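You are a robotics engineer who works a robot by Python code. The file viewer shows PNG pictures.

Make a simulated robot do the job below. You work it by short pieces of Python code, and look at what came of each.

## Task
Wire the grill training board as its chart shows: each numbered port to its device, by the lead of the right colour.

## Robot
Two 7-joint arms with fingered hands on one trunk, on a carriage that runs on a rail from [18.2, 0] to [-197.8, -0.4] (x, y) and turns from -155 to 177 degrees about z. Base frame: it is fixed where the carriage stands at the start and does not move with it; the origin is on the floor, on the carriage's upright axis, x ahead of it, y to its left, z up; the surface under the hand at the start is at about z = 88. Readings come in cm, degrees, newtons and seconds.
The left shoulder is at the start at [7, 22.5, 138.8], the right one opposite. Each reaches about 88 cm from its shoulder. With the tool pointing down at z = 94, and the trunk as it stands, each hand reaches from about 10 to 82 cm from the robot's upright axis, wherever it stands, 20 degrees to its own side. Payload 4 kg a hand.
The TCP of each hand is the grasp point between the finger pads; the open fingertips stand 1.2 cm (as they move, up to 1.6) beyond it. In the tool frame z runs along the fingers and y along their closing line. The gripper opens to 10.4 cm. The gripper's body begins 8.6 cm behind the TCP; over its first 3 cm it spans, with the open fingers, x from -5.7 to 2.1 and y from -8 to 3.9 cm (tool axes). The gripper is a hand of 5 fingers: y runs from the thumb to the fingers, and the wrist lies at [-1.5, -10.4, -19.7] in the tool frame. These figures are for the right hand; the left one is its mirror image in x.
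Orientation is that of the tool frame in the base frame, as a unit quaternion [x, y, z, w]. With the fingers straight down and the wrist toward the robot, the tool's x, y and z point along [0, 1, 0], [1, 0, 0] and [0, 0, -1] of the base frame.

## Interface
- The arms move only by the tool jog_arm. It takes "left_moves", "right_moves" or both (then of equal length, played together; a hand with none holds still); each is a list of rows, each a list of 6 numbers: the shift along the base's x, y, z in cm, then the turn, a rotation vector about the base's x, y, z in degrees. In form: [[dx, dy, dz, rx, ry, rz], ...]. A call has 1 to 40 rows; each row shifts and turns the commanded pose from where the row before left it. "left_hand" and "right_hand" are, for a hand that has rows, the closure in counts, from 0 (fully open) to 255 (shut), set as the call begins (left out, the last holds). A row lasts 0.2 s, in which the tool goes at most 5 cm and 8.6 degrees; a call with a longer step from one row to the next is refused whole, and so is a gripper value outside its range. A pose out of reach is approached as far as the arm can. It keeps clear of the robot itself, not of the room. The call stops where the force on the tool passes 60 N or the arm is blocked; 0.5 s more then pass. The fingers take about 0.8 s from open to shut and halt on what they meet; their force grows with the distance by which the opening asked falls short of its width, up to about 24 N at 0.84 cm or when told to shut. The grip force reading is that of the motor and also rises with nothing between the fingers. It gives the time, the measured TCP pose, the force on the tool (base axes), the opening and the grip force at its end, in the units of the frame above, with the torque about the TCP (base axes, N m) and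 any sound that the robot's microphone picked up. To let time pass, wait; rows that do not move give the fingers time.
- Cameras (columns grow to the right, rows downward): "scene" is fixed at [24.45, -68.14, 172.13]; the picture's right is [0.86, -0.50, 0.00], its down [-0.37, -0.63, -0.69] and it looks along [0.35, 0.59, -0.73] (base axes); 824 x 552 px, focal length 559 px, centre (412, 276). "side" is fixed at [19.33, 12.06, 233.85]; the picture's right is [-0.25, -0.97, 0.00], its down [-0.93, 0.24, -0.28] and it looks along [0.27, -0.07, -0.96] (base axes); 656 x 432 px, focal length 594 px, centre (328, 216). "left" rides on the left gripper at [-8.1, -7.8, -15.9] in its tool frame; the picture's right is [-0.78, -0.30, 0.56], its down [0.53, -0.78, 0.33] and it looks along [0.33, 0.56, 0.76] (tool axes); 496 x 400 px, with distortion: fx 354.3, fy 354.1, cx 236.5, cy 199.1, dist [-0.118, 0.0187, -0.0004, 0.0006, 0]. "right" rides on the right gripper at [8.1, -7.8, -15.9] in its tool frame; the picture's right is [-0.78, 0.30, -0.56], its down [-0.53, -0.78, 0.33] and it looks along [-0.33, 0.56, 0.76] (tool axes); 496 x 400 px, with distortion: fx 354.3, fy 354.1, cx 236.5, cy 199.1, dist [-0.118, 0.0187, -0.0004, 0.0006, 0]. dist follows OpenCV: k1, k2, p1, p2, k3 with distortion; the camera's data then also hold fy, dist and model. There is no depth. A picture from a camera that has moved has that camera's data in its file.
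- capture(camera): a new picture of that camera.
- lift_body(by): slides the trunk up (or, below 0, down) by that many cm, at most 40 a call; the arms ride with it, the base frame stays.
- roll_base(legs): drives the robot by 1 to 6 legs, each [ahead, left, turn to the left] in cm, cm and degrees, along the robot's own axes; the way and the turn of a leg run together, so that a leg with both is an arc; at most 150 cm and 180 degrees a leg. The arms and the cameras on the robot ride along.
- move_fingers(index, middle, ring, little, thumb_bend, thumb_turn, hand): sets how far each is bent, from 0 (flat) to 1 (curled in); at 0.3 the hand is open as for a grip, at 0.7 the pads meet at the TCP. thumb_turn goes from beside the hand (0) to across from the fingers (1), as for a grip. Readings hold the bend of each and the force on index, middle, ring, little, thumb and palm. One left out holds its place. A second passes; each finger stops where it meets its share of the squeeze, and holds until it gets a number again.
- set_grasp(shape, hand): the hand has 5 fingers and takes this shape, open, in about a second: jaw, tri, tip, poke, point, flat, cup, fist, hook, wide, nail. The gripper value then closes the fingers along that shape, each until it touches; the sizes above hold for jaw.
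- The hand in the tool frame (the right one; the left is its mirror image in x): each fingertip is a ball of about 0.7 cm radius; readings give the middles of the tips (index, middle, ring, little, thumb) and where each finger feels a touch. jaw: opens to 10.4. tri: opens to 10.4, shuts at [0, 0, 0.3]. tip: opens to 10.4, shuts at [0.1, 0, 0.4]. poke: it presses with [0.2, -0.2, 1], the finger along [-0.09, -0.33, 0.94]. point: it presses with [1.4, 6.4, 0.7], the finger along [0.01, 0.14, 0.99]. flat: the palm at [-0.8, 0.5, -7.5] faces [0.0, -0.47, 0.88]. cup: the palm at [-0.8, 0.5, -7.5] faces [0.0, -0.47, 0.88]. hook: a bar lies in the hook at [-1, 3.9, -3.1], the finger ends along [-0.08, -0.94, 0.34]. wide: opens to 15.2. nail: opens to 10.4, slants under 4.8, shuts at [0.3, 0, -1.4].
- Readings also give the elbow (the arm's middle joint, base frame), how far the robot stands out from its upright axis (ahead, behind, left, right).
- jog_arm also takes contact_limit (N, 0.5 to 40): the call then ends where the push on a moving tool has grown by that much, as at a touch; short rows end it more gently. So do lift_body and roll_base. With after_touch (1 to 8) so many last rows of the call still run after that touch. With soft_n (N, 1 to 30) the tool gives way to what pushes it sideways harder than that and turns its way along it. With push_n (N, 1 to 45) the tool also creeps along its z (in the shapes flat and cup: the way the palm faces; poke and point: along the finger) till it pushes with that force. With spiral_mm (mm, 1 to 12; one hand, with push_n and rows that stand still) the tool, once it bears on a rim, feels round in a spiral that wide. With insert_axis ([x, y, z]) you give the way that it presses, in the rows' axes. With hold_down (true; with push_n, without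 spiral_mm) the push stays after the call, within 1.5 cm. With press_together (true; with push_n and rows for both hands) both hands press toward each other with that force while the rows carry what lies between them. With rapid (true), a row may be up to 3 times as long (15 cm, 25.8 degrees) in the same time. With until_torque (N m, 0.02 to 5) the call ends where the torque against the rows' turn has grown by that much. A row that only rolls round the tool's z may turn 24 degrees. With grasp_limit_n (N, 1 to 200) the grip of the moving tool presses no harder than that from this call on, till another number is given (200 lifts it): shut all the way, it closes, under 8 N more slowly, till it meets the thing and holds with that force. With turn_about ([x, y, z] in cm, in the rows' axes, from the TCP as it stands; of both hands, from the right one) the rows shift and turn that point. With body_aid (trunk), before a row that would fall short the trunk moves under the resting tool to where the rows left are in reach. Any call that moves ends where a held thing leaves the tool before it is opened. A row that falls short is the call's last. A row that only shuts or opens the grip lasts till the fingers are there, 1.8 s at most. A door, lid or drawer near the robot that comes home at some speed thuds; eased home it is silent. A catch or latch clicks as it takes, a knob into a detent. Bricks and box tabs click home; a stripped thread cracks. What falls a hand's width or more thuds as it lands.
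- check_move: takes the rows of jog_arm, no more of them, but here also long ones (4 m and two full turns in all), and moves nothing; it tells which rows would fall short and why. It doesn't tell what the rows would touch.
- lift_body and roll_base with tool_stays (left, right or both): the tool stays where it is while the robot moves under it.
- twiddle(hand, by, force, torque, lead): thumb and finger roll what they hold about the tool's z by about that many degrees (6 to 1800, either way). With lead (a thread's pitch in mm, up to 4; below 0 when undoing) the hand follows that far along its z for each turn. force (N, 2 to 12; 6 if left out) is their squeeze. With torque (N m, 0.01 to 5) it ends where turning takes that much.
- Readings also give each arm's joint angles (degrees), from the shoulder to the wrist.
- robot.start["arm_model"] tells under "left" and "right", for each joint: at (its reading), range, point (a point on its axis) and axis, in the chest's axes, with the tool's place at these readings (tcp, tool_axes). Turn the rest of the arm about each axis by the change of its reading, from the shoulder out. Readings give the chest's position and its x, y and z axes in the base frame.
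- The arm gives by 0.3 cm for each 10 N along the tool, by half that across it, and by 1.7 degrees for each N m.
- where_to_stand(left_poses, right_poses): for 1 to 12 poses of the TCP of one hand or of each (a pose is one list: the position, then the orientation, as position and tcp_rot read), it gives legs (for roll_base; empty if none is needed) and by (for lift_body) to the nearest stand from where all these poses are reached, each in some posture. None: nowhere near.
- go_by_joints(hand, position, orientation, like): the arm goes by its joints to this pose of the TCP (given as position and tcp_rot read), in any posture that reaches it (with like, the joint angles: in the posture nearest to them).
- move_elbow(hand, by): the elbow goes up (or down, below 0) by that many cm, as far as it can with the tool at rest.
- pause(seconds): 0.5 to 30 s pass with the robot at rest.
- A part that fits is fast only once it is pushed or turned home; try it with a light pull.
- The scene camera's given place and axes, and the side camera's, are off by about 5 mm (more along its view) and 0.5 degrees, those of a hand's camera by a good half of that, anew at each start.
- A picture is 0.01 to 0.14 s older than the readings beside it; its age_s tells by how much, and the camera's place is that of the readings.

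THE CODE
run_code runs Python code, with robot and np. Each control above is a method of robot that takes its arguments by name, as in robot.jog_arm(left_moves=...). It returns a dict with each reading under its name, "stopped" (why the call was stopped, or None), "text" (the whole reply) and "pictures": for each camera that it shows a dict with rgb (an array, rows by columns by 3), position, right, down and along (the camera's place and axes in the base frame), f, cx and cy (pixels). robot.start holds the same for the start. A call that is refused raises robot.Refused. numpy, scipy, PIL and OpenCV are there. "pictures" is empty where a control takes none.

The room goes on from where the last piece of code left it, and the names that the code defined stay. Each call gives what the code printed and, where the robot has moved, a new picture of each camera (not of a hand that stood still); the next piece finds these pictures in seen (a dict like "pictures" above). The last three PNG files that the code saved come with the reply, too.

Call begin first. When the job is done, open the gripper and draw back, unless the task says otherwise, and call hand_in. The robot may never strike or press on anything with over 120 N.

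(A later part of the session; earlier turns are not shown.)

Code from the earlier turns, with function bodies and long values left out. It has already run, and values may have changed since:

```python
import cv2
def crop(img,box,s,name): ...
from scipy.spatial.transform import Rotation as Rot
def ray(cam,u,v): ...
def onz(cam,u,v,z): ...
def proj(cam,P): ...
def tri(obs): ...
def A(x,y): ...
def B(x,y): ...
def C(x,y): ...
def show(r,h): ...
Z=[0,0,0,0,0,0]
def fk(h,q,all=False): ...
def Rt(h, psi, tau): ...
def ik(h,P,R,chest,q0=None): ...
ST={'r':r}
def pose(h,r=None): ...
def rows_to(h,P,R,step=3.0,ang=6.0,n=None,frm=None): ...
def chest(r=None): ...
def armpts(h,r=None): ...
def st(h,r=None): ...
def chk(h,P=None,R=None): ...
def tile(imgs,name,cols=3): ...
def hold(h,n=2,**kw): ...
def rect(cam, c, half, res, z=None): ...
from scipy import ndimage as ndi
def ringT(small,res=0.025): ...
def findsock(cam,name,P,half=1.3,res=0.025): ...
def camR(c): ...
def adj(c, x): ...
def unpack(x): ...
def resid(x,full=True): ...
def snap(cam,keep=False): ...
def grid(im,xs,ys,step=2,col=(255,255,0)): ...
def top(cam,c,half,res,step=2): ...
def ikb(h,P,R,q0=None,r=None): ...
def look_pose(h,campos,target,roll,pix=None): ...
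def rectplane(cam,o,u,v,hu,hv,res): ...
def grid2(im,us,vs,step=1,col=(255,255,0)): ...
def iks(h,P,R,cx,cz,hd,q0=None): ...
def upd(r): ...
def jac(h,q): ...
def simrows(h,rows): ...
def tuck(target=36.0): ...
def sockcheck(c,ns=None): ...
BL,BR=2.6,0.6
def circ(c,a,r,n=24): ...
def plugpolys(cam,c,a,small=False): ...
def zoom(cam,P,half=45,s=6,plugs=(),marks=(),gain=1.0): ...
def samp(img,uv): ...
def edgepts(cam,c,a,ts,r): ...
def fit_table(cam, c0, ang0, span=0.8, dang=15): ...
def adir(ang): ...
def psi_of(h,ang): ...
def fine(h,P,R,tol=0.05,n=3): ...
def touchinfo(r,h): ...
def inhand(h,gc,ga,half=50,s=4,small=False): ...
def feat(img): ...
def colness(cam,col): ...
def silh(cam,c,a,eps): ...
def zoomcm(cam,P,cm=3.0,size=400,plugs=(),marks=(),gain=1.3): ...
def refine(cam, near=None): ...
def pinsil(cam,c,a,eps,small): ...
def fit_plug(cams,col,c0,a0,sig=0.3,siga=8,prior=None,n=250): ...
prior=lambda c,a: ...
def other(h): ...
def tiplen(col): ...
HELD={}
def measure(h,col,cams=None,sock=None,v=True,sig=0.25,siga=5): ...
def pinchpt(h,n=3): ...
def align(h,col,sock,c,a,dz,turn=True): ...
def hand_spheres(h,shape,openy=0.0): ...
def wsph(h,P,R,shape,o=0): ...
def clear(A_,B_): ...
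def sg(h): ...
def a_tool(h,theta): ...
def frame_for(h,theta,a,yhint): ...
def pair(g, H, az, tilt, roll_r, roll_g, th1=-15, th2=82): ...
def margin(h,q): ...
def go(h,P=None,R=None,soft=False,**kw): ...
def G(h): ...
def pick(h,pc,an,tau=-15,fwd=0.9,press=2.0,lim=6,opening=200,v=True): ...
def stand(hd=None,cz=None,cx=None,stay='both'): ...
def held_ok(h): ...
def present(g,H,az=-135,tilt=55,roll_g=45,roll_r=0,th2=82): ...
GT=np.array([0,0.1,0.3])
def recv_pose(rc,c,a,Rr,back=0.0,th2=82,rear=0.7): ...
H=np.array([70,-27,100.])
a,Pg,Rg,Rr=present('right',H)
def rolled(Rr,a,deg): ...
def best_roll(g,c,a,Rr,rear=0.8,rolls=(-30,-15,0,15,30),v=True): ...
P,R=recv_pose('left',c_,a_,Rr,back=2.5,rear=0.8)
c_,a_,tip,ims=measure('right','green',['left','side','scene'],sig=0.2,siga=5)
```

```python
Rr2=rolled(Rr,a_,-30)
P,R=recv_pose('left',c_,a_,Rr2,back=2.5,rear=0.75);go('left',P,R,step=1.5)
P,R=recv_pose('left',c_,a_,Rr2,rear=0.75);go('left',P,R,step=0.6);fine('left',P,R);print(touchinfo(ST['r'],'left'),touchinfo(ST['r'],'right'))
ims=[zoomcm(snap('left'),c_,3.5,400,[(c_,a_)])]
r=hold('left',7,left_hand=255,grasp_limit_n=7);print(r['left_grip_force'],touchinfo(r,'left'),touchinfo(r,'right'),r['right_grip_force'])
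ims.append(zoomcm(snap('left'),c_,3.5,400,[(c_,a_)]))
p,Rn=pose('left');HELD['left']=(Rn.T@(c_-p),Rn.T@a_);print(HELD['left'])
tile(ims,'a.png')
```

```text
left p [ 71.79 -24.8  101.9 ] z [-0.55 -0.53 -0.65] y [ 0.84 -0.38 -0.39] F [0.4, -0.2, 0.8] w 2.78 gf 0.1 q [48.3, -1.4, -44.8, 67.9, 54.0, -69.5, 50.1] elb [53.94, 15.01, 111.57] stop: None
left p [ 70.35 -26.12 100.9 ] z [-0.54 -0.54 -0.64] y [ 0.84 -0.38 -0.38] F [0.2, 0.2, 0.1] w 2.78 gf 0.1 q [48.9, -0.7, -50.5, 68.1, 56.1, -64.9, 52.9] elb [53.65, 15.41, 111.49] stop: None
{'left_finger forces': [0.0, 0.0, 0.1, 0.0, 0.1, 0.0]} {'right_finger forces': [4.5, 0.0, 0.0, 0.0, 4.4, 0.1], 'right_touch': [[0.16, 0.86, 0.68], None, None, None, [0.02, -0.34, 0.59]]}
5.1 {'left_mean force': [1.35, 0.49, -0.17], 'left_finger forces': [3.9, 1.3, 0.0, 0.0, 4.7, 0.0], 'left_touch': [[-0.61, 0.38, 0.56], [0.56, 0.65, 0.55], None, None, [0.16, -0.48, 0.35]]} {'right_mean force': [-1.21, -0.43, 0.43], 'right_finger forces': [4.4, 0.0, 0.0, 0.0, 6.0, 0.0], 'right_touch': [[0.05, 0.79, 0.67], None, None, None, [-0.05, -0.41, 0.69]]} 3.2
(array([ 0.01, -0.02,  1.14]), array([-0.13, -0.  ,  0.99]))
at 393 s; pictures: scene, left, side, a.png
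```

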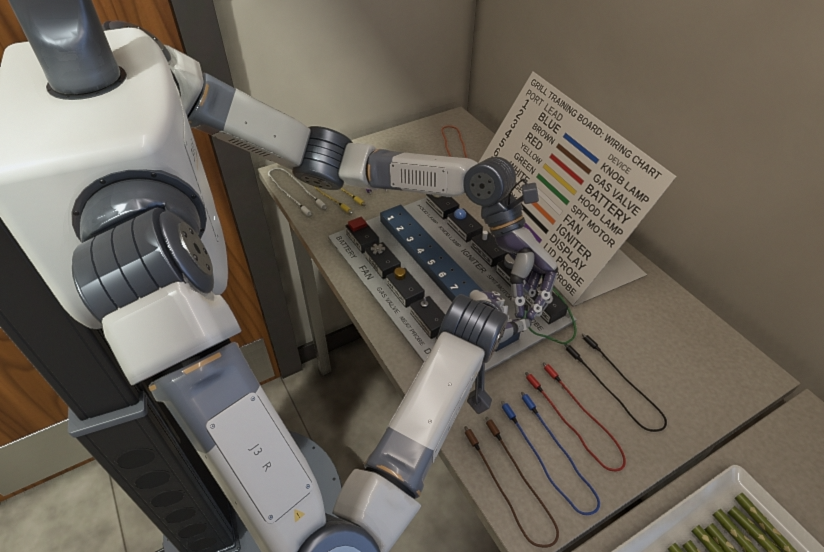

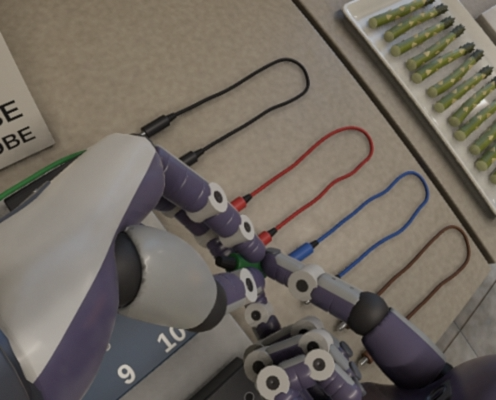

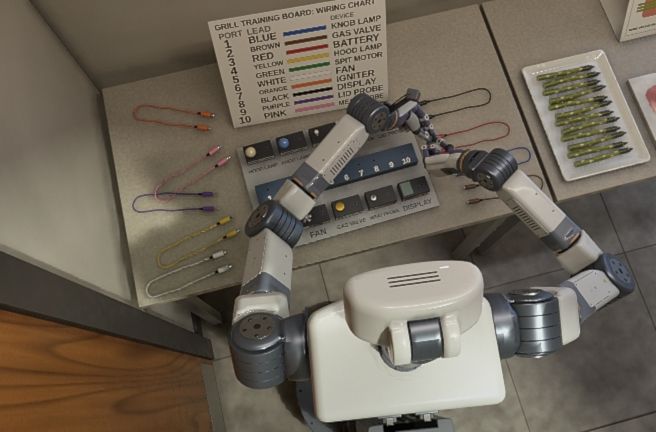

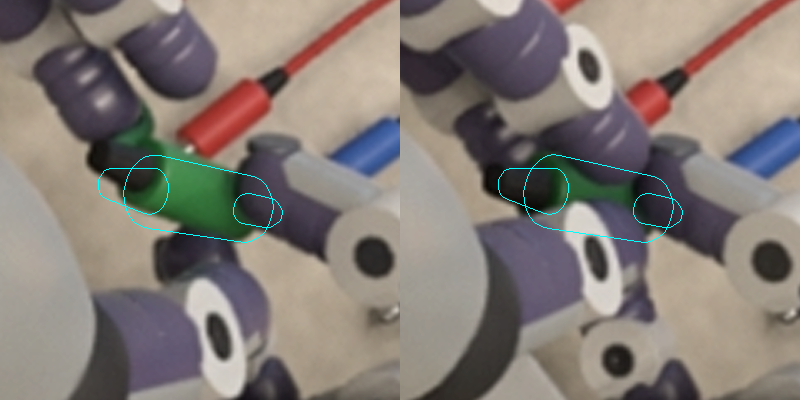

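```python
r=hold('right',4,right_hand=195);print(touchinfo(r,'left'),touchinfo(r,'right'))
p,Rn=pose('right');go('right',p-3*Rn[:,2]+1.5*a_,None,step=1,v=False)
r=hold('left',5,left_hand=255,grasp_limit_n=12);print(r['left_grip_force'],touchinfo(r,'left'),r['left_fingertips'])
go('right',p-8*Rn[:,2]+2*a_+[0,-3,0],None,step=2,v=False)
c_,a_,tip,ims=measure('left','green',['left','right','scene','side'],sig=0.25,siga=8);tile(ims,'a.png',4)
```

```text
{'left_mean force': [0.51, 0.36, -0.08], 'left_finger forces': [2.8, 0.8, 0.0, 0.1, 5.2, 0.0], 'left_touch': [[-0.26, 0.17, 0.5], [0.64, 0.62, 0.5], None, None, [0.15, -0.52, 0.42]]} {'right_mean force': [-0.46, 0.02, -0.18], 'right_finger forces': [0.0, 0.0, 0.0, 0.0, 0.1, 0.1]}
8.7 {'left_mean force': [0.0, -0.08, 0.11], 'left_finger forces': [3.6, 1.8, 0.0, 0.0, 7.7, 0.0], 'left_touch': [[-0.27, 0.16, 0.54], [0.71, 0.63, 0.47], None, None, [0.15, -0.44, 0.43]]} [[-0.83, 0.16, 0.46], [1.08, 1.12, 0.5], [2.51, -0.42, -6.47], [3.65, -0.57, -7.0], [0.02, -1.07, 0.31]]
meas tip [ 68.7  -28.26  98.77] axis [-0.58 -0.63 -0.52]  [[4.5, 6.6, 1.9], [7.2, 8.0, -0.1], [9.7, 7.6, 2.2], [3.4, 3.0, 0.4]] nref [0, 3, None, None] tool [0.16 0.07 1.07] [-0.15 -0.04  0.99] gf 8.0
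at 400 s; pictures: scene, right, side, a.png
```

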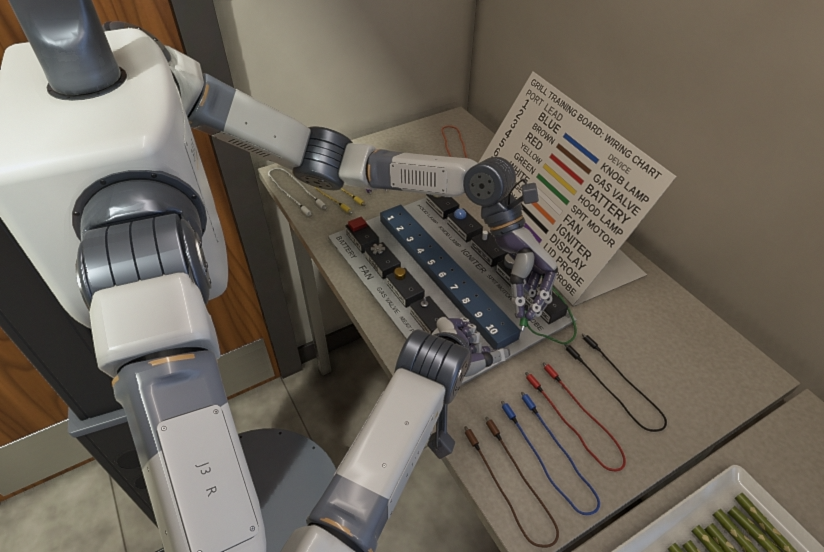

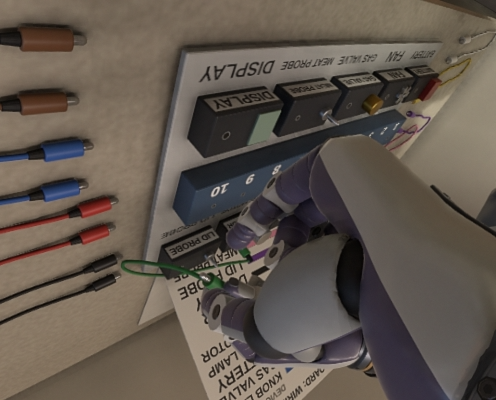

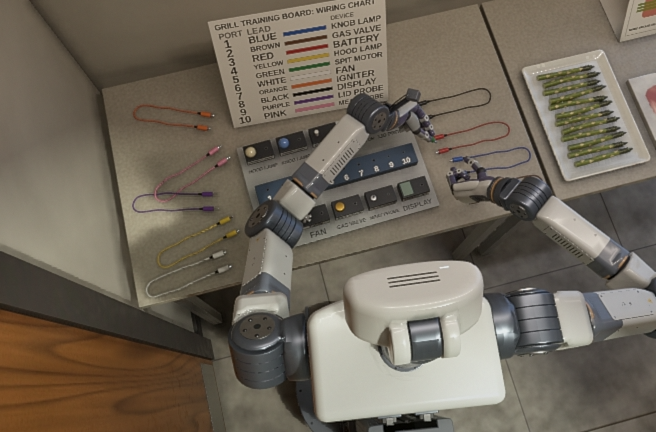

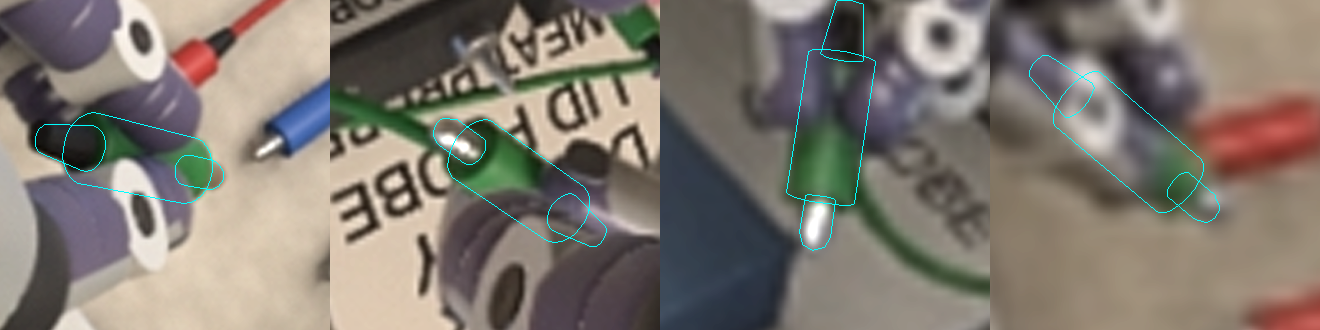

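```python
def cord_dir(cams,col,c,a):
    b=c-a*(BL/2+1.0);n=1500;i=np.arange(n)+.5;ph=np.arccos(1-2*i/n);th=np.pi*(1+5**.5)*i
    D=np.stack([np.cos(th)*np.sin(ph),np.sin(th)*np.sin(ph),np.cos(ph)],1);D=D[D@a<0.8];ts=np.linspace(1.0,4.0,8);tot=np.zeros(len(D))
    for cam in cams:
        m=ndi.gaussian_filter(colness(cam,col),0.6)
        P=b+D[:,None]*ts[None,:,None];uv=proj(cam,P.reshape(-1,3));val=ndi.map_coordinates(m,uv[:,::-1].T,order=1).reshape(len(D),-1)
        poly=plugpolys(cam,c,a)[0];mask=np.zeros(m.shape,np.uint8);cv2.fillConvexPoly(mask,np.round(poly).astype(np.int32),1);mask=cv2.dilate(mask,np.ones((3,3),np.uint8))
        val=val*(1-ndi.map_coordinates(mask.astype(float),uv[:,::-1].T,order=0).reshape(len(D),-1))
        tot+=np.sqrt(np.clip(val,0,1)).mean(1)
    k=tot.argmax();return D[k],round(tot[k],2)
def cord_angle(R,d): 
    x,y,z=R.T@d;return np.degrees(np.arctan2(y,abs(x))),np.degrees(np.arccos(z))
g='right';Rg=pose(g)[1];Rg=frame_for(g,-15,a_,Rg[:,1]);Pg=c_+0.95*a_-Rg@np.array([0.03,0,0.45])
print('clr',clear(wsph(g,Pg,Rg,'tip',0.6),wsph('left',*pose('left'),'tri',-0.1)))
go(g,Pg-3*Rg[:,2]+1.0*a_,Rg,step=1.5,v=False);go(g,Pg+0.5*a_,Rg,step=0.7,v=False);fine(g,Pg,Rg);print(touchinfo(ST['r'],g))
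r=hold(g,8,right_hand=255,grasp_limit_n=4);print(r['right_grip_force'],touchinfo(r,'right'),touchinfo(r,'left'))
p,Rn=pose(g);HELD[g]=(Rn.T@(c_-p),Rn.T@a_)
tile([zoomcm(snap(n),c_,3.5,400,[(c_,a_)]) for n in['left','scene','side']],'a.png')
```

```text
clr 0.22695001520147895
{'right_finger forces': [0.0, 0.0, 0.1, 0.0, 0.1, 0.1]}
3.9 {'right_mean force': [-0.83, 0.65, 0.04], 'right_finger forces': [5.5, 0.0, 0.1, 0.1, 4.1, 0.1], 'right_touch': [[0.15, 0.51, 0.51], None, None, None, [0.03, -0.78, 0.45]]} {'left_mean force': [0.85, -0.76, 0.6], 'left_finger forces': [5.1, 3.1, 0.0, 0.0, 8.2, 0.0], 'left_touch': [[-0.41, 0.17, 0.6], [0.75, 0.48, 0.44], None, None, [0.09, -0.4, 0.41]]}
at 407 s; pictures: scene, right, side, a.png
```

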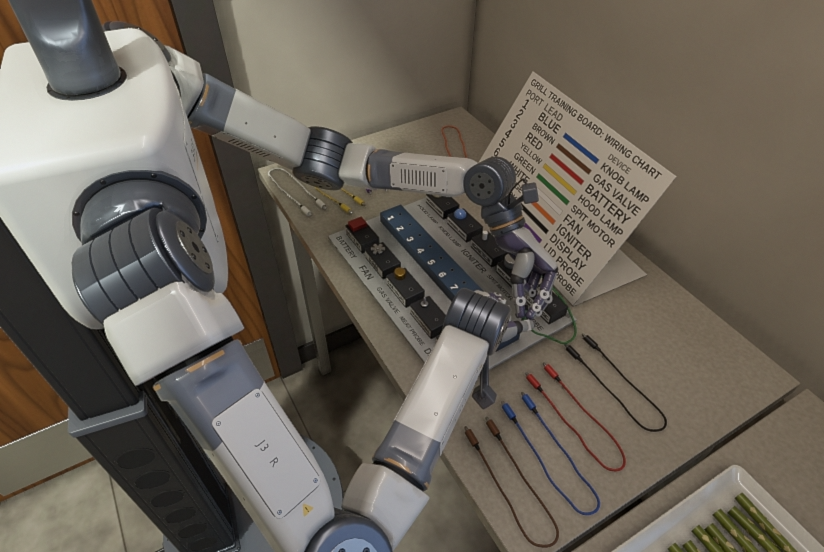

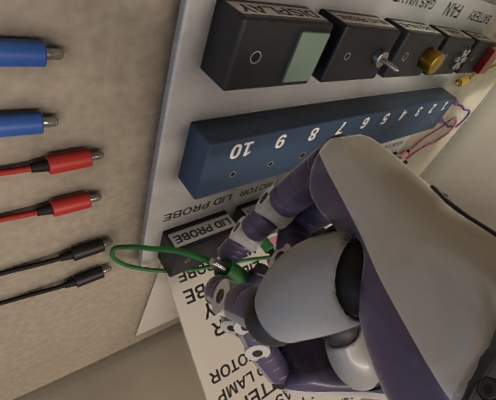

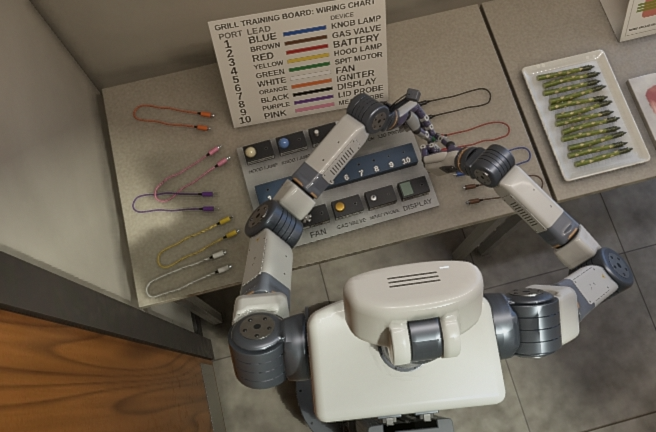

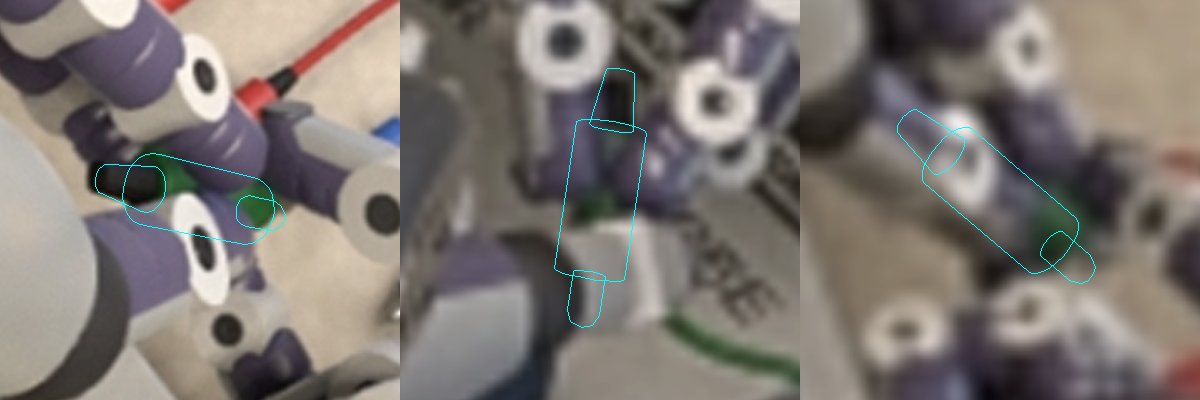

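```python
r=hold('left',5,left_hand=180);print(touchinfo(r,'right'),touchinfo(r,'left'))
p,Rn=pose('left');go('left',p-6*a_,None,step=1,v=False)
c_,a_,tip,ims=measure('right','green',['left','side','scene'],sig=0.3,siga=10)
cs=[snap(n) for n in['left','right','side','scene']]
d,sc=cord_dir(cs,'green',c_,a_);print(d,sc,'in receiver',pose('left')[1].T@d,cord_angle(pose('left')[1],d))
b=c_-2.3*a_
tile([zoomcm(k,c_,5,400,[(c_,a_)],[b+t*d for t in(1,2,3,4)]) for k in cs],'a.png',4)
```

```text
{'right_mean force': [-0.28, -0.11, -0.16], 'right_finger forces': [4.8, 0.0, 0.0, 0.1, 4.7, 0.0], 'right_touch': [[0.12, 0.56, 0.5], None, None, None, [0.09, -0.68, 0.24]]} {'left_mean force': [0.38, 0.11, 0.8], 'left_finger forces': [0.0, 0.0, 0.0, 0.0, 0.0, 0.0]}
meas tip [ 68.79 -28.51  98.88] axis [-0.57 -0.62 -0.55]  [[17.1, 4.3, 1.1], [17.1, 5.4, 3.1], [10.0, 4.9, 2.4]] nref [1, None, None] tool [-0.83 -0.07  0.77] [ 0.97  0.03 -0.24] gf 3.4
[ 0.42 -0.26 -0.87] 1.37 in receiver [0.4  0.78 0.48] (np.float64(63.213448023357444), np.float64(61.55541643919341))
at 411 s; pictures: scene, left, side, a.png
```

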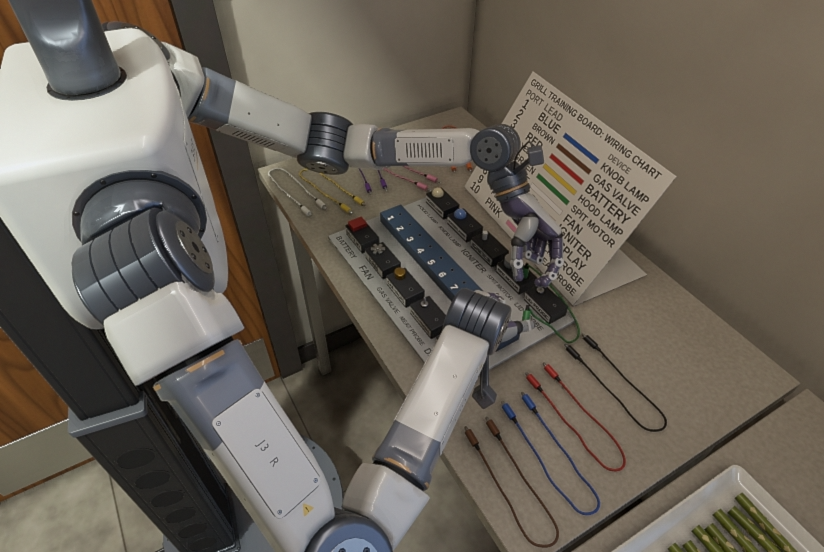

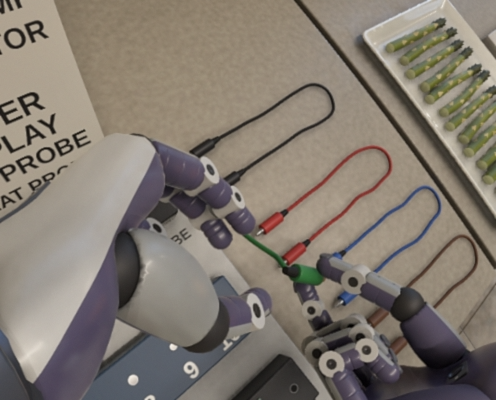

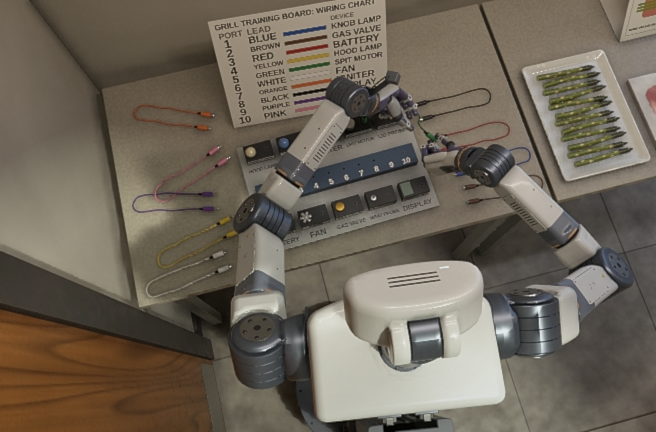

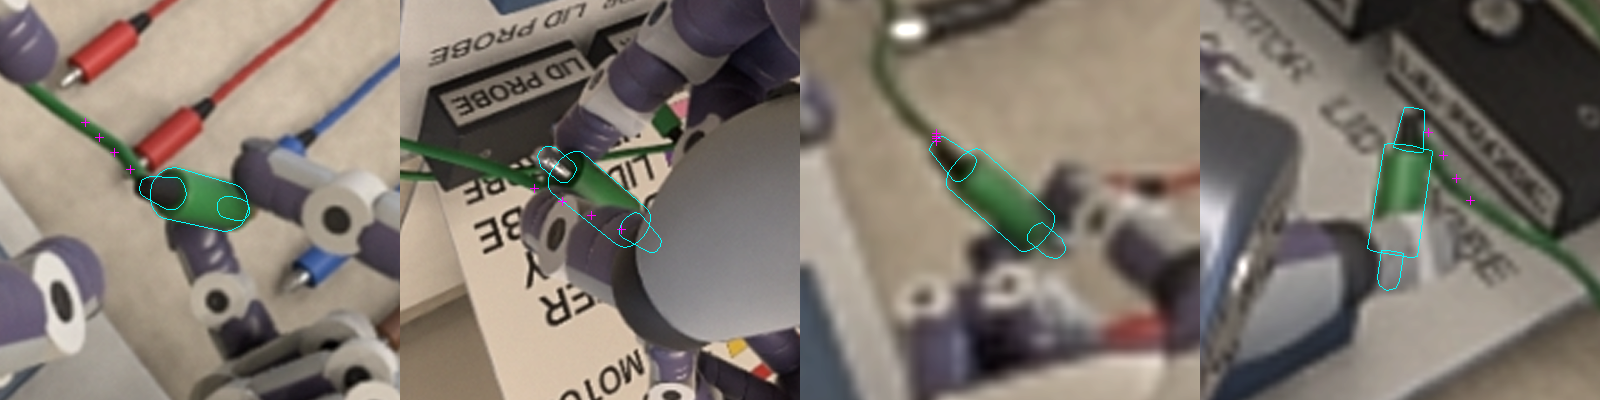

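```python
def roll_table(g,c,a,Rr,d,rolls,rear=0.7):
    rc=other(g);A_=wsph(g,*pose(g),'tip');out=[]
    for k in rolls:
        P,R=recv_pose(rc,c,a,rolled(Rr,a,k),rear=rear)
        cl=min(clear(A_,wsph(rc,P,R,'tri',o)) for o in(-0.1,0.4,0.9));q,e,el,wr=ikb(rc,P,R)
        print(k,'clr %.2f'%cl,'cord %.0f'%cord_angle(R,d)[0],np.round(q),round(e,1),el)
Rr=pose('left')[1];roll_table('right',c_,a_,Rr,d,[30,45,60,75,90])
```

```text
30 clr -0.07 cord 33 [ 54.   7. -65.  65.  88. -42.  14.] 0.0 [ 55.82  18.99 113.51]
45 clr -0.10 cord 17 [ 49.   4. -57.  60.  98. -44. -14.] 0.0 [ 54.17  17.98 111.44]
60 clr -0.06 cord 1 [ 47.   0. -49.  53. 107. -52. -40.] 0.0 [ 53.13  15.92 110.61]
75 clr 0.03 cord -16 [ 49.  -5. -43.  40. 113. -63. -64.] 0.0 [ 53.21  13.08 111.57]
90 clr 0.12 cord -32 [ 57. -14. -30.  14. 110. -79. -90.] 0.0 [ 54.55   7.77 116.43]
at 411 s; pictures: none, as the robot has not moved
```

```python
pg,Rg=pose('right');P,R=recv_pose('left',c_,a_,rolled(Rr,a_,62),rear=0.8)
for k in [-60,-45,-30,0,30,45,60]:
    dR=Rot.from_rotvec(a_*np.radians(k)).as_matrix();P2,R2=c_+dR@(pg-c_),dR@Rg;A_=wsph('right',P2,R2,'tip')
    cl=min(clear(A_,wsph('left',P,R,'tri',o)) for o in(-0.1,0.4,0.9));q,e,el,wr=ikb('right',P2,R2)
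    print(k,'clr %.2f'%cl,'low %.1f'%(A_[0][:,2]-A_[1]).min(),np.round(q),round(e,1),el,wr)
```

```text
-60 clr 0.26 low 98.8 [  50.   37.  -48.   57.  120. -101. -154.] 0.0 [ 40.53 -45.6  115.92] [ 72.35 -46.53 112.21]
-45 clr 0.33 low 98.9 [  41.   43.  -40.   77.  110.  -86. -147.] 0.0 [ 35.67 -48.06 114.5 ] [ 67.52 -44.5  114.94]
-30 clr 0.23 low 98.7 [  35.   48.  -38.   93.   99.  -71. -139.] 0.0 [ 31.85 -49.86 114.37] [ 62.71 -41.46 116.5 ]
0 clr 0.04 low 97.8 [ 46.  61. -69. 115.  55. -39. -97.] 0.0 [ 30.32 -53.79 120.67] [ 54.42 -33.22 115.81]
30 clr 0.02 low 95.8 [ 24.  46. -57. 120.  -5. -59. -74.] 0.0 [ 28.52 -48.06 110.62] [ 49.72 -24.01 110.32]
45 clr 0.09 low 94.3 [ 10.  32. -46. 115. -29. -61. -80.] 0.0 [ 24.98 -40.75 103.83] [ 49.15 -19.82 106.19]
60 clr 0.21 low 92.6 [  6.  22. -44. 106. -55. -61. -74.] 0.0 [ 23.95 -35.19 101.04] [ 49.85 -16.3  101.5 ]
at 411 s; pictures: none, as the robot has not moved
```

```python
def roll_giver(g,c,a,k):
    pg,Rg=pose(g);n=int(np.ceil(abs(k)/4));w=a*k/n
    r=upd(robot.jog_arm(**{g+'_moves':[[0,0,0,*map(float,w)]]*n+[Z]},turn_about=list(map(float,c-pg))))
    if r['stopped']: raise RuntimeError(r['stopped'])
Rr2=rolled(Rr,a_,62)
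P,R=recv_pose('left',c_,a_,Rr2,back=5,rear=0.8);go('left',P,R,step=1.5)
roll_giver('right',c_,a_,-35);st('right')
P,R=recv_pose('left',c_,a_,Rr2,back=3,rear=0.8);go('left',P,R,step=1.5,v=False)
c_,a_,tip,ims=measure('right','green',['left','side','scene'],sig=0.3,siga=8)
d,sc=cord_dir([snap(n) for n in['left','right','side','scene']],'green',c_,a_);print(d,sc,cord_angle(pose('left')[1],d))
tile(ims,'a.png')
```

```text
left p [ 73.45 -23.33 103.53] z [-0.46 -0.62 -0.64] y [ 0.41 -0.79  0.46] F [0.4, -0.1, -0.3] w 3.13 gf 0.0 q [46.4, -1.5, -34.4, 51.5, 96.8, -62.7, -40.8] elb [53.08, 15.41, 110.69] stop: None
right p [ 69.24 -27.77  99.98] z [ 0.63  0.41 -0.66] y [-0.66  0.73 -0.18] F [0.8, -1.0, 0.1] w 0.44 gf 3.9 q [32.9, 43.1, -31.0, 87.8, 98.6, -80.6, -141.4] elb [32.8, -47.69, 112.27] stop: None
meas tip [ 68.72 -28.86  99.04] axis [-0.57 -0.69 -0.44]  [[12.5, 5.7, 2.8], [8.6, 5.0, 3.3], [0.0, 4.7, 0.0]] nref [1, None, None] tool [-0.58 -0.22  0.65] [ 0.94 -0.05 -0.34] gf 4.0
[ 0.3  -0.46 -0.84] 1.09 (np.float64(7.867902431872004), np.float64(47.384531972641184))
at 419 s; pictures: scene, right, left, side, a.png
```

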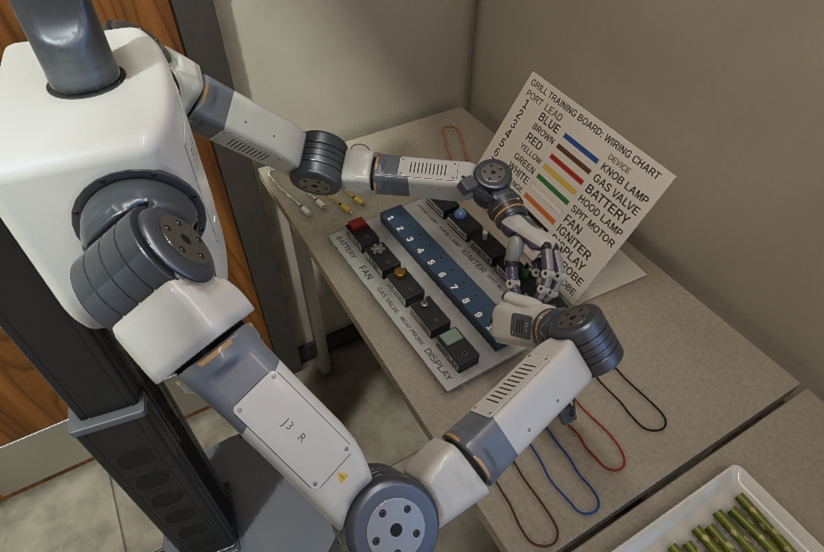

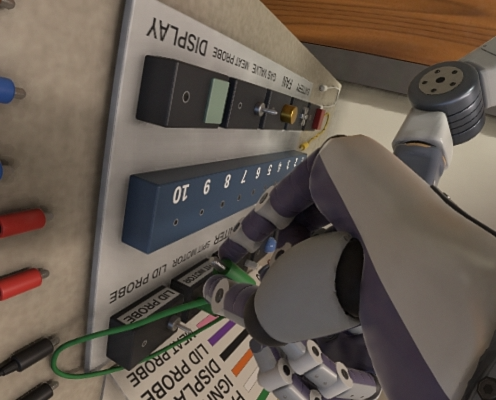

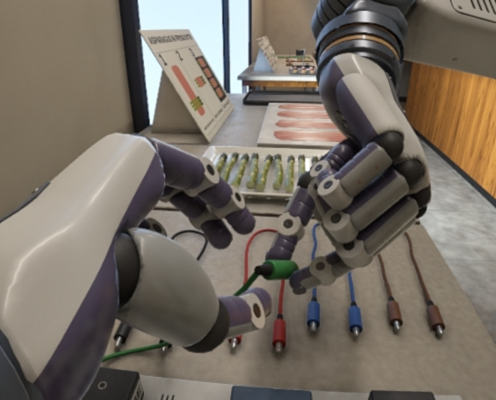

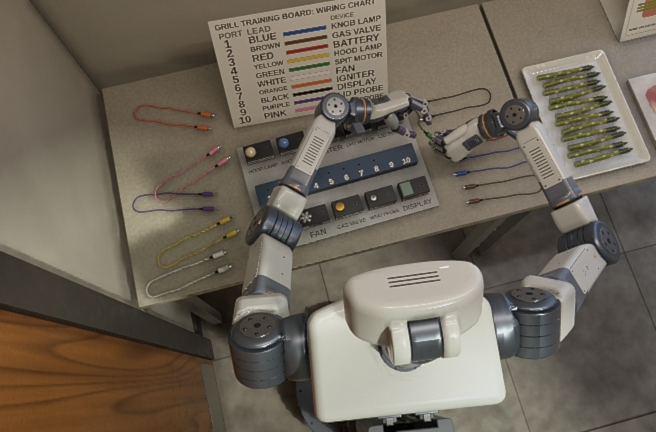

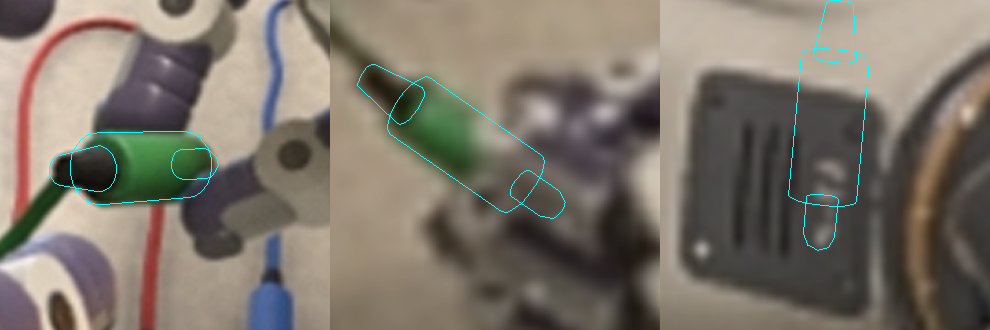

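```python
p,Rn=pose('right');cr=snap('right');cl=snap('left');sd_=snap('side')
hyp=[(p+Rn@np.array([-0.83,-0.07,0.77]),Rn@np.array([0.97,0.03,-0.24])),(c_,a_)]
c3,a3,sc=fit_plug([cr,cl,sd_],'green',*hyp[0],sig=0.15,siga=4);print(Rn.T@(c3-p),Rn.T@a3,sc);hyp.append((c3,a3))
tile([zoomcm(k,c_+0.5*a_,2.5,400,[hh],gain=1.7) for k in[cr,cl] for hh in hyp],'a.png',3);print(touchinfo(hold('right',1),'right'))
```

```text
[-0.51 -0.28  0.58] [ 0.94 -0.03 -0.35] [[8.3, 4.9, 0.4], [12.1, 5.6, 2.8], [8.5, 4.3, 3.0]]
{'right_mean force': [-0.45, -0.14, 0.29], 'right_finger forces': [4.9, 0.1, 0.1, 0.1, 4.9, 0.1], 'right_touch': [[0.13, 0.45, 0.46], None, None, None, [0.12, -0.69, 0.25]]}
at 419 s; pictures: scene, side, a.png
```

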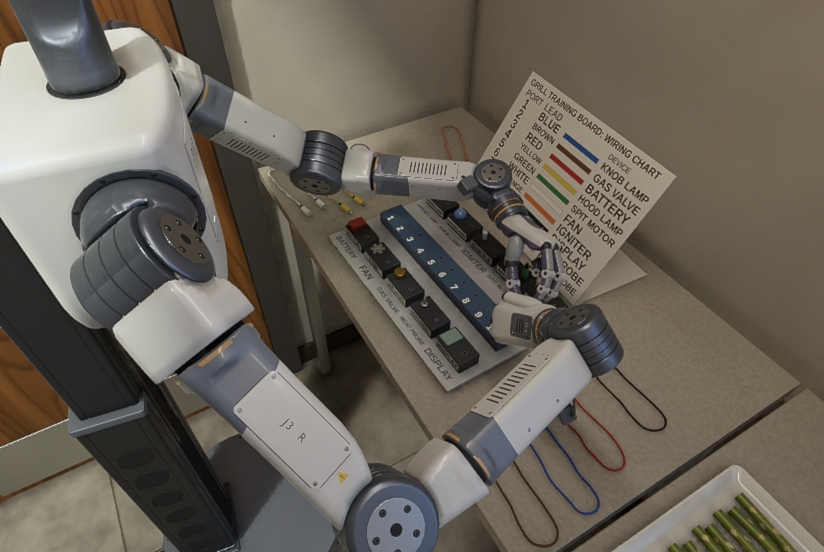

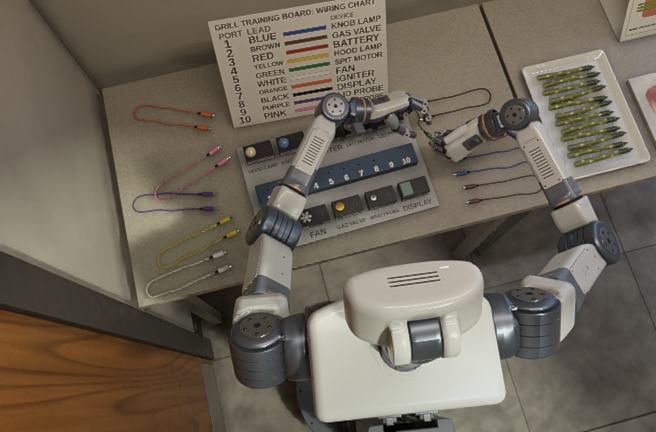

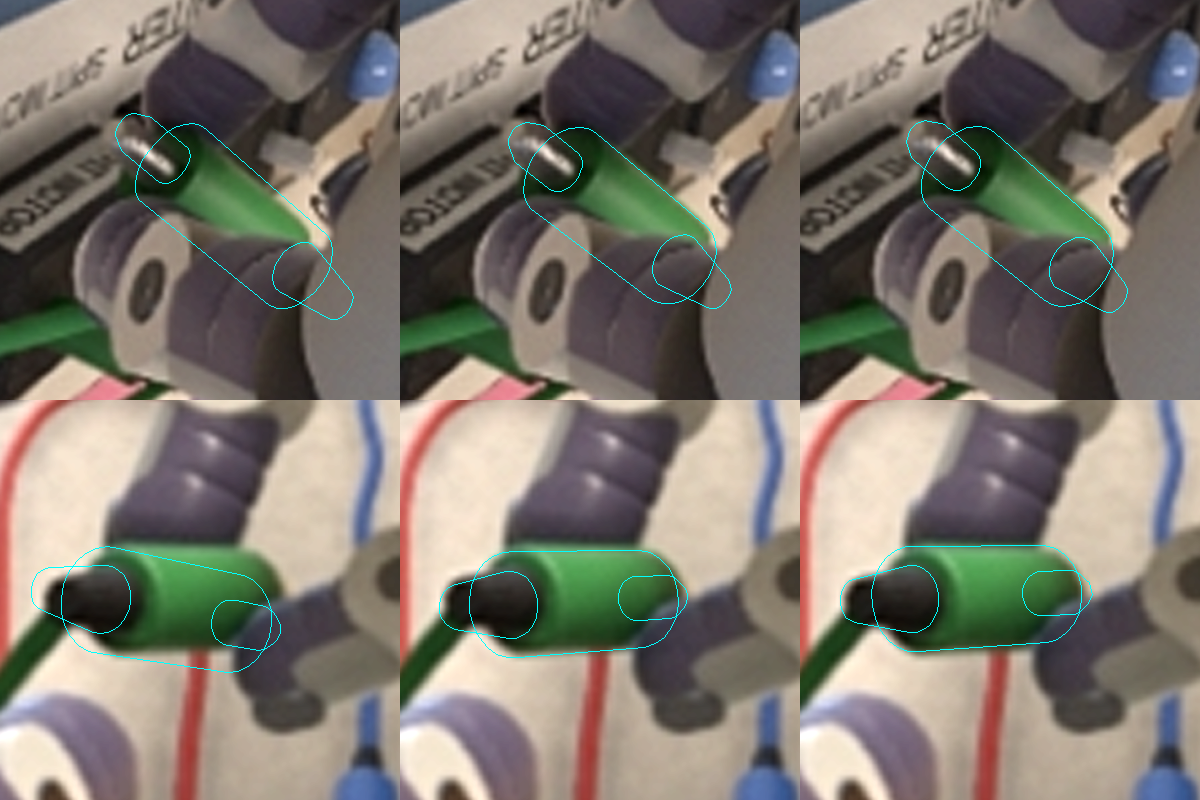

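```python
def take(g,col,c,a,Rr,rear=0.8):
    rc=other(g);P,R=recv_pose(rc,c,a,Rr,rear=rear)
    print('clr %.2f'%min(clear(wsph(g,*pose(g),'tip'),wsph(rc,P,R,'tri',o)) for o in(-0.1,0.4,0.9)))
    go(rc,P-1.5*a,R,step=1.0,v=False);go(rc,P,R,step=0.5,v=False);fine(rc,P,R)
    ims=[zoomcm(snap(rc),c,3,330,[(c,a,col in('purple','pink'))])]
    r=hold(rc,7,**{rc+'_hand':255},grasp_limit_n=7);t=r.get(rc+'_touch');print('closed',r[rc+'_finger forces'],t,'giver',r[g+'_finger forces'])
    ims.append(zoomcm(snap(rc),c,3,330))
    p,Rn=pose(rc);HELD[rc]=(Rn.T@(c-p),Rn.T@a)
    ok=t and all(t[i] is not None for i in(0,1,4)) and abs(t[0][1]-t[1][1])<0.35
    return ok,ims
def release_giver(g,a):
    rc=other(g);r=hold(g,4,**{g+'_hand':195})
    p,Rn=pose(g);go(g,p-3*Rn[:,2]+1.5*a,None,step=1,v=False)
    r=hold(rc,5,**{rc+'_hand':255},grasp_limit_n=14);print('held',r[rc+'_grip_force'],r[rc+'_finger forces'],r.get(rc+'_touch'))
    go(g,p-7*Rn[:,2]+2*a,None,step=2,v=False)
c_=(c_+c3)/2;a_=(a_+a3)/np.linalg.norm(a_+a3)
ok,ims=take('right','green',c_,a_,Rr2);print(ok)
if ok:
    release_giver('right',a_)
    c_,a_,tip,im2=measure('left','green',['left','right'],sig=0.25,siga=8);ims+=im2
tile(ims,'a.png',4)
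```

```text
clr 0.06
closed [3.4, 3.3, 0.1, 0.1, 8.0, 0.0] [[-0.49, 0.42, 0.5], [0.54, 0.38, 0.38], None, None, [0.04, -0.76, 0.54]] giver [6.9, 0.0, 0.1, 0.0, 5.1, 0.0]
True
held 13.7 [8.5, 7.8, 0.0, 0.0, 8.9, 0.0] [[-0.66, 0.66, 0.28], [0.47, 0.6, 0.33], None, None, [0.17, 0.1, 0.18]]
meas tip [ 69.29 -28.91  99.25] axis [-0.59 -0.71 -0.38]  [[2.4, 7.2, 0.7], [13.1, 7.3, -0.7]] nref [0, 6] tool [0.23 0.38 0.57] [-0.19  0.03  0.98] gf 13.4
at 431 s; pictures: scene, right, left, side, a.png
```

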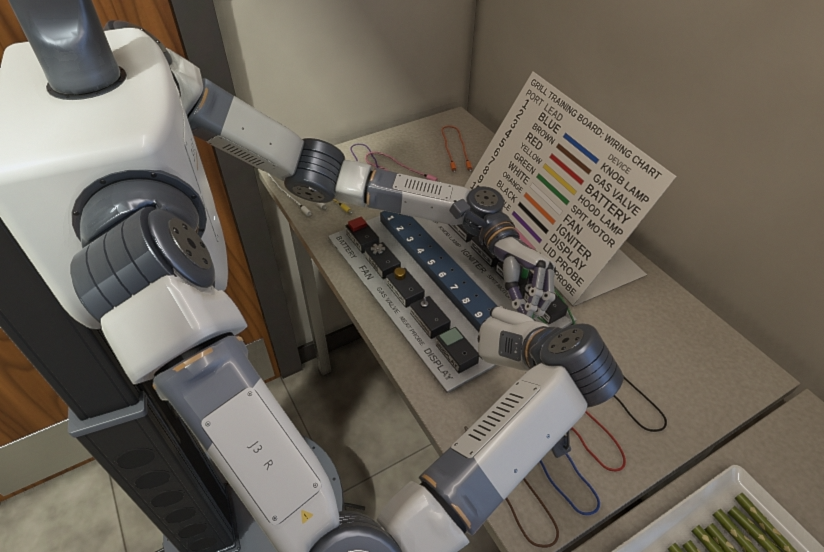

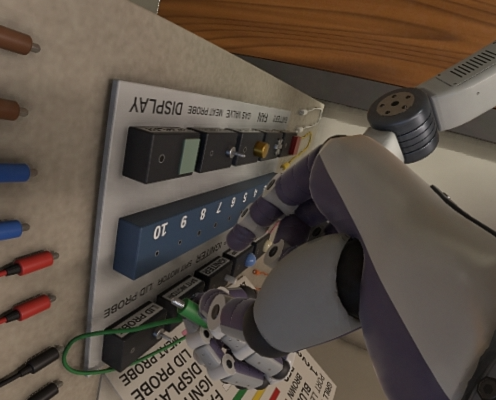

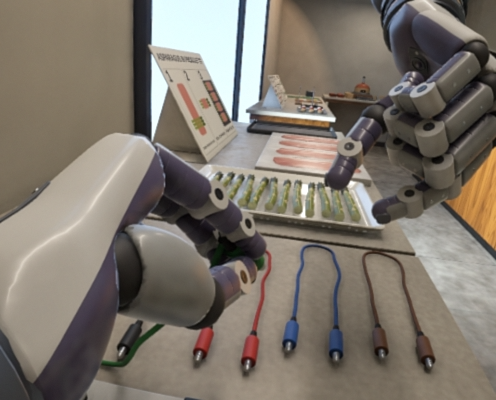

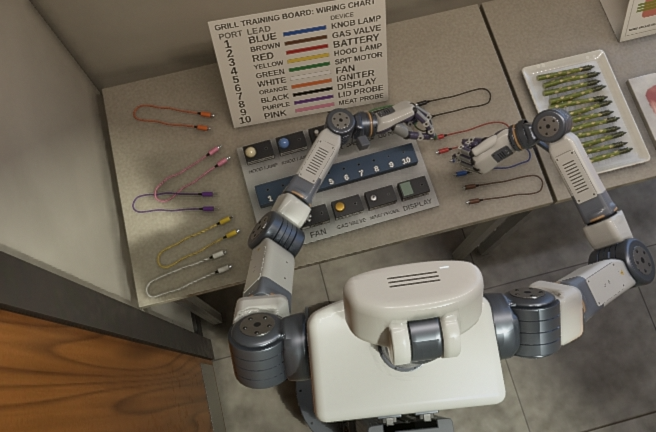

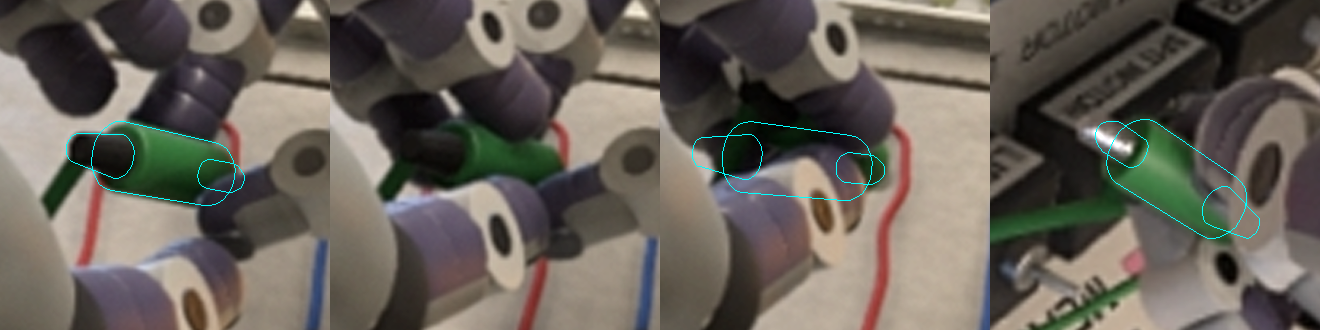

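```python
r=hold('left',2);print(r['left_fingertips'],r['left_touch'],r['left_finger forces'],r['left_grip_force'],r['left_bend'])
c_,a_,tip,im2=measure('left','green',['right','side','scene'],sig=0.4,siga=10)
tile(im2+[zoomcm(snap(n),c_,3,330,gain=1.8) for n in['right','left','side','scene']],'a.png',4)
```

```text
[[-0.95, 0.59, 0.38], [1.06, 0.24, 0.18], [2.5, -0.58, -6.41], [3.71, -0.56, -7.1], [0.09, -0.42, 0.08]] [[-0.67, 0.74, 0.25], [0.43, 0.59, 0.18], None, None, [0.15, 0.07, 0.21]] [8.3, 7.8, 0.0, 0.0, 8.9, 0.0] 14.4 [0.7, 0.72, 1.0, 1.0, 0.69, 1.0]
meas tip [ 68.91 -29.52  99.61] axis [-0.59 -0.75 -0.3 ]  [[12.4, 7.4, -0.5], [0.9, 4.7, 0.5], [0.6, 3.3, -0.4]] nref [7, None, None] tool [-0.19  0.66  1.01] [-0.24  0.1   0.96] gf 13.6
at 433 s; pictures: scene, side, a.png
```

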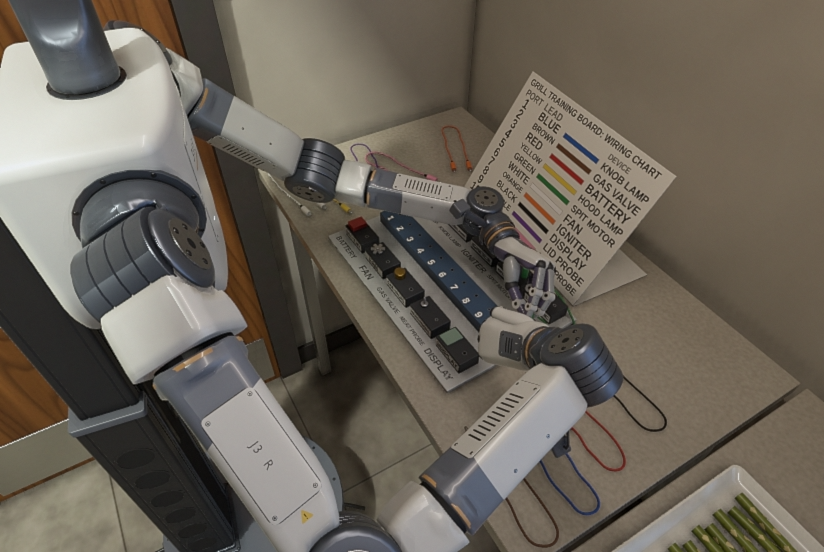

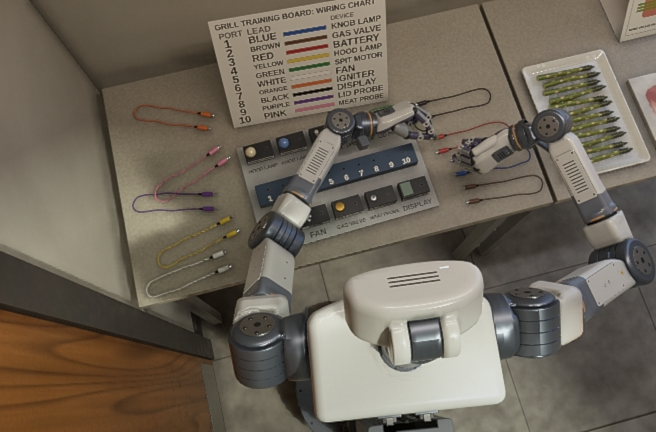

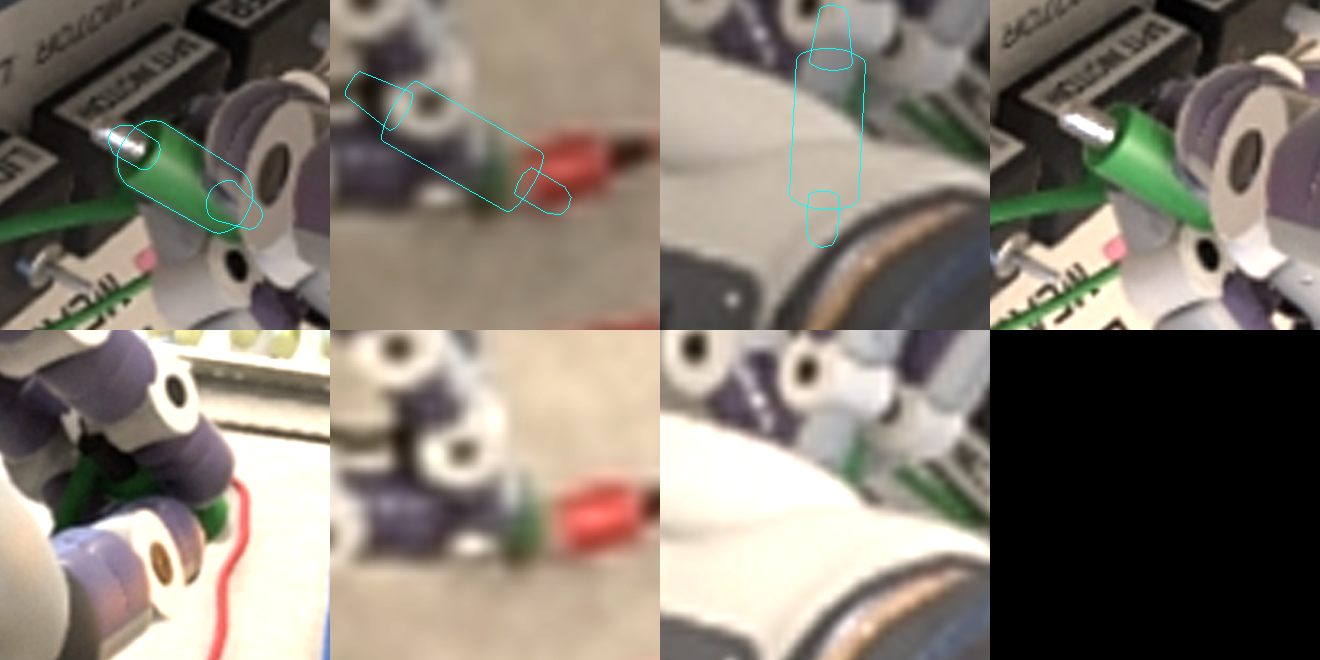

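```python
p,Rn=pose('right');go('right',p+[-1,-3,-1.5],None,v=False)
p,Rn=pose('left');a0=Rn@np.array([-0.1,-0.5,0.86]);c0=p+Rn@np.array([0,0.3,0.8])
cs=[snap('left'),refine(snap('right')),snap('side'),snap('scene')]
c_,a_,sc=fit_plug(cs,'green',c0,a0,sig=0.4,siga=14,n=700);print(Rn.T@(c_-p),Rn.T@a_,sc)
tile([zoomcm(k,c_,3,400,[(c_,a_)],gain=1.5) for k in cs],'a.png',4);print(touchinfo(hold('left',1),'left'))
```

```text
[0.26 0.54 0.66] [-0.24 -0.13  0.96] [[3.4, 6.0, 1.4], [-0.0, 4.3, 0.1], [0.3, 5.0, 1.1], [8.2, 3.8, 0.0]]
{'left_mean force': [-0.08, -0.17, 0.04], 'left_finger forces': [8.3, 7.8, 0.1, 0.0, 9.0, 0.0], 'left_touch': [[-0.73, 0.7, 0.27], [0.44, 0.66, 0.19], None, None, [0.07, 0.15, 0.27]]}
at 434 s; pictures: scene, right, side, a.png
```

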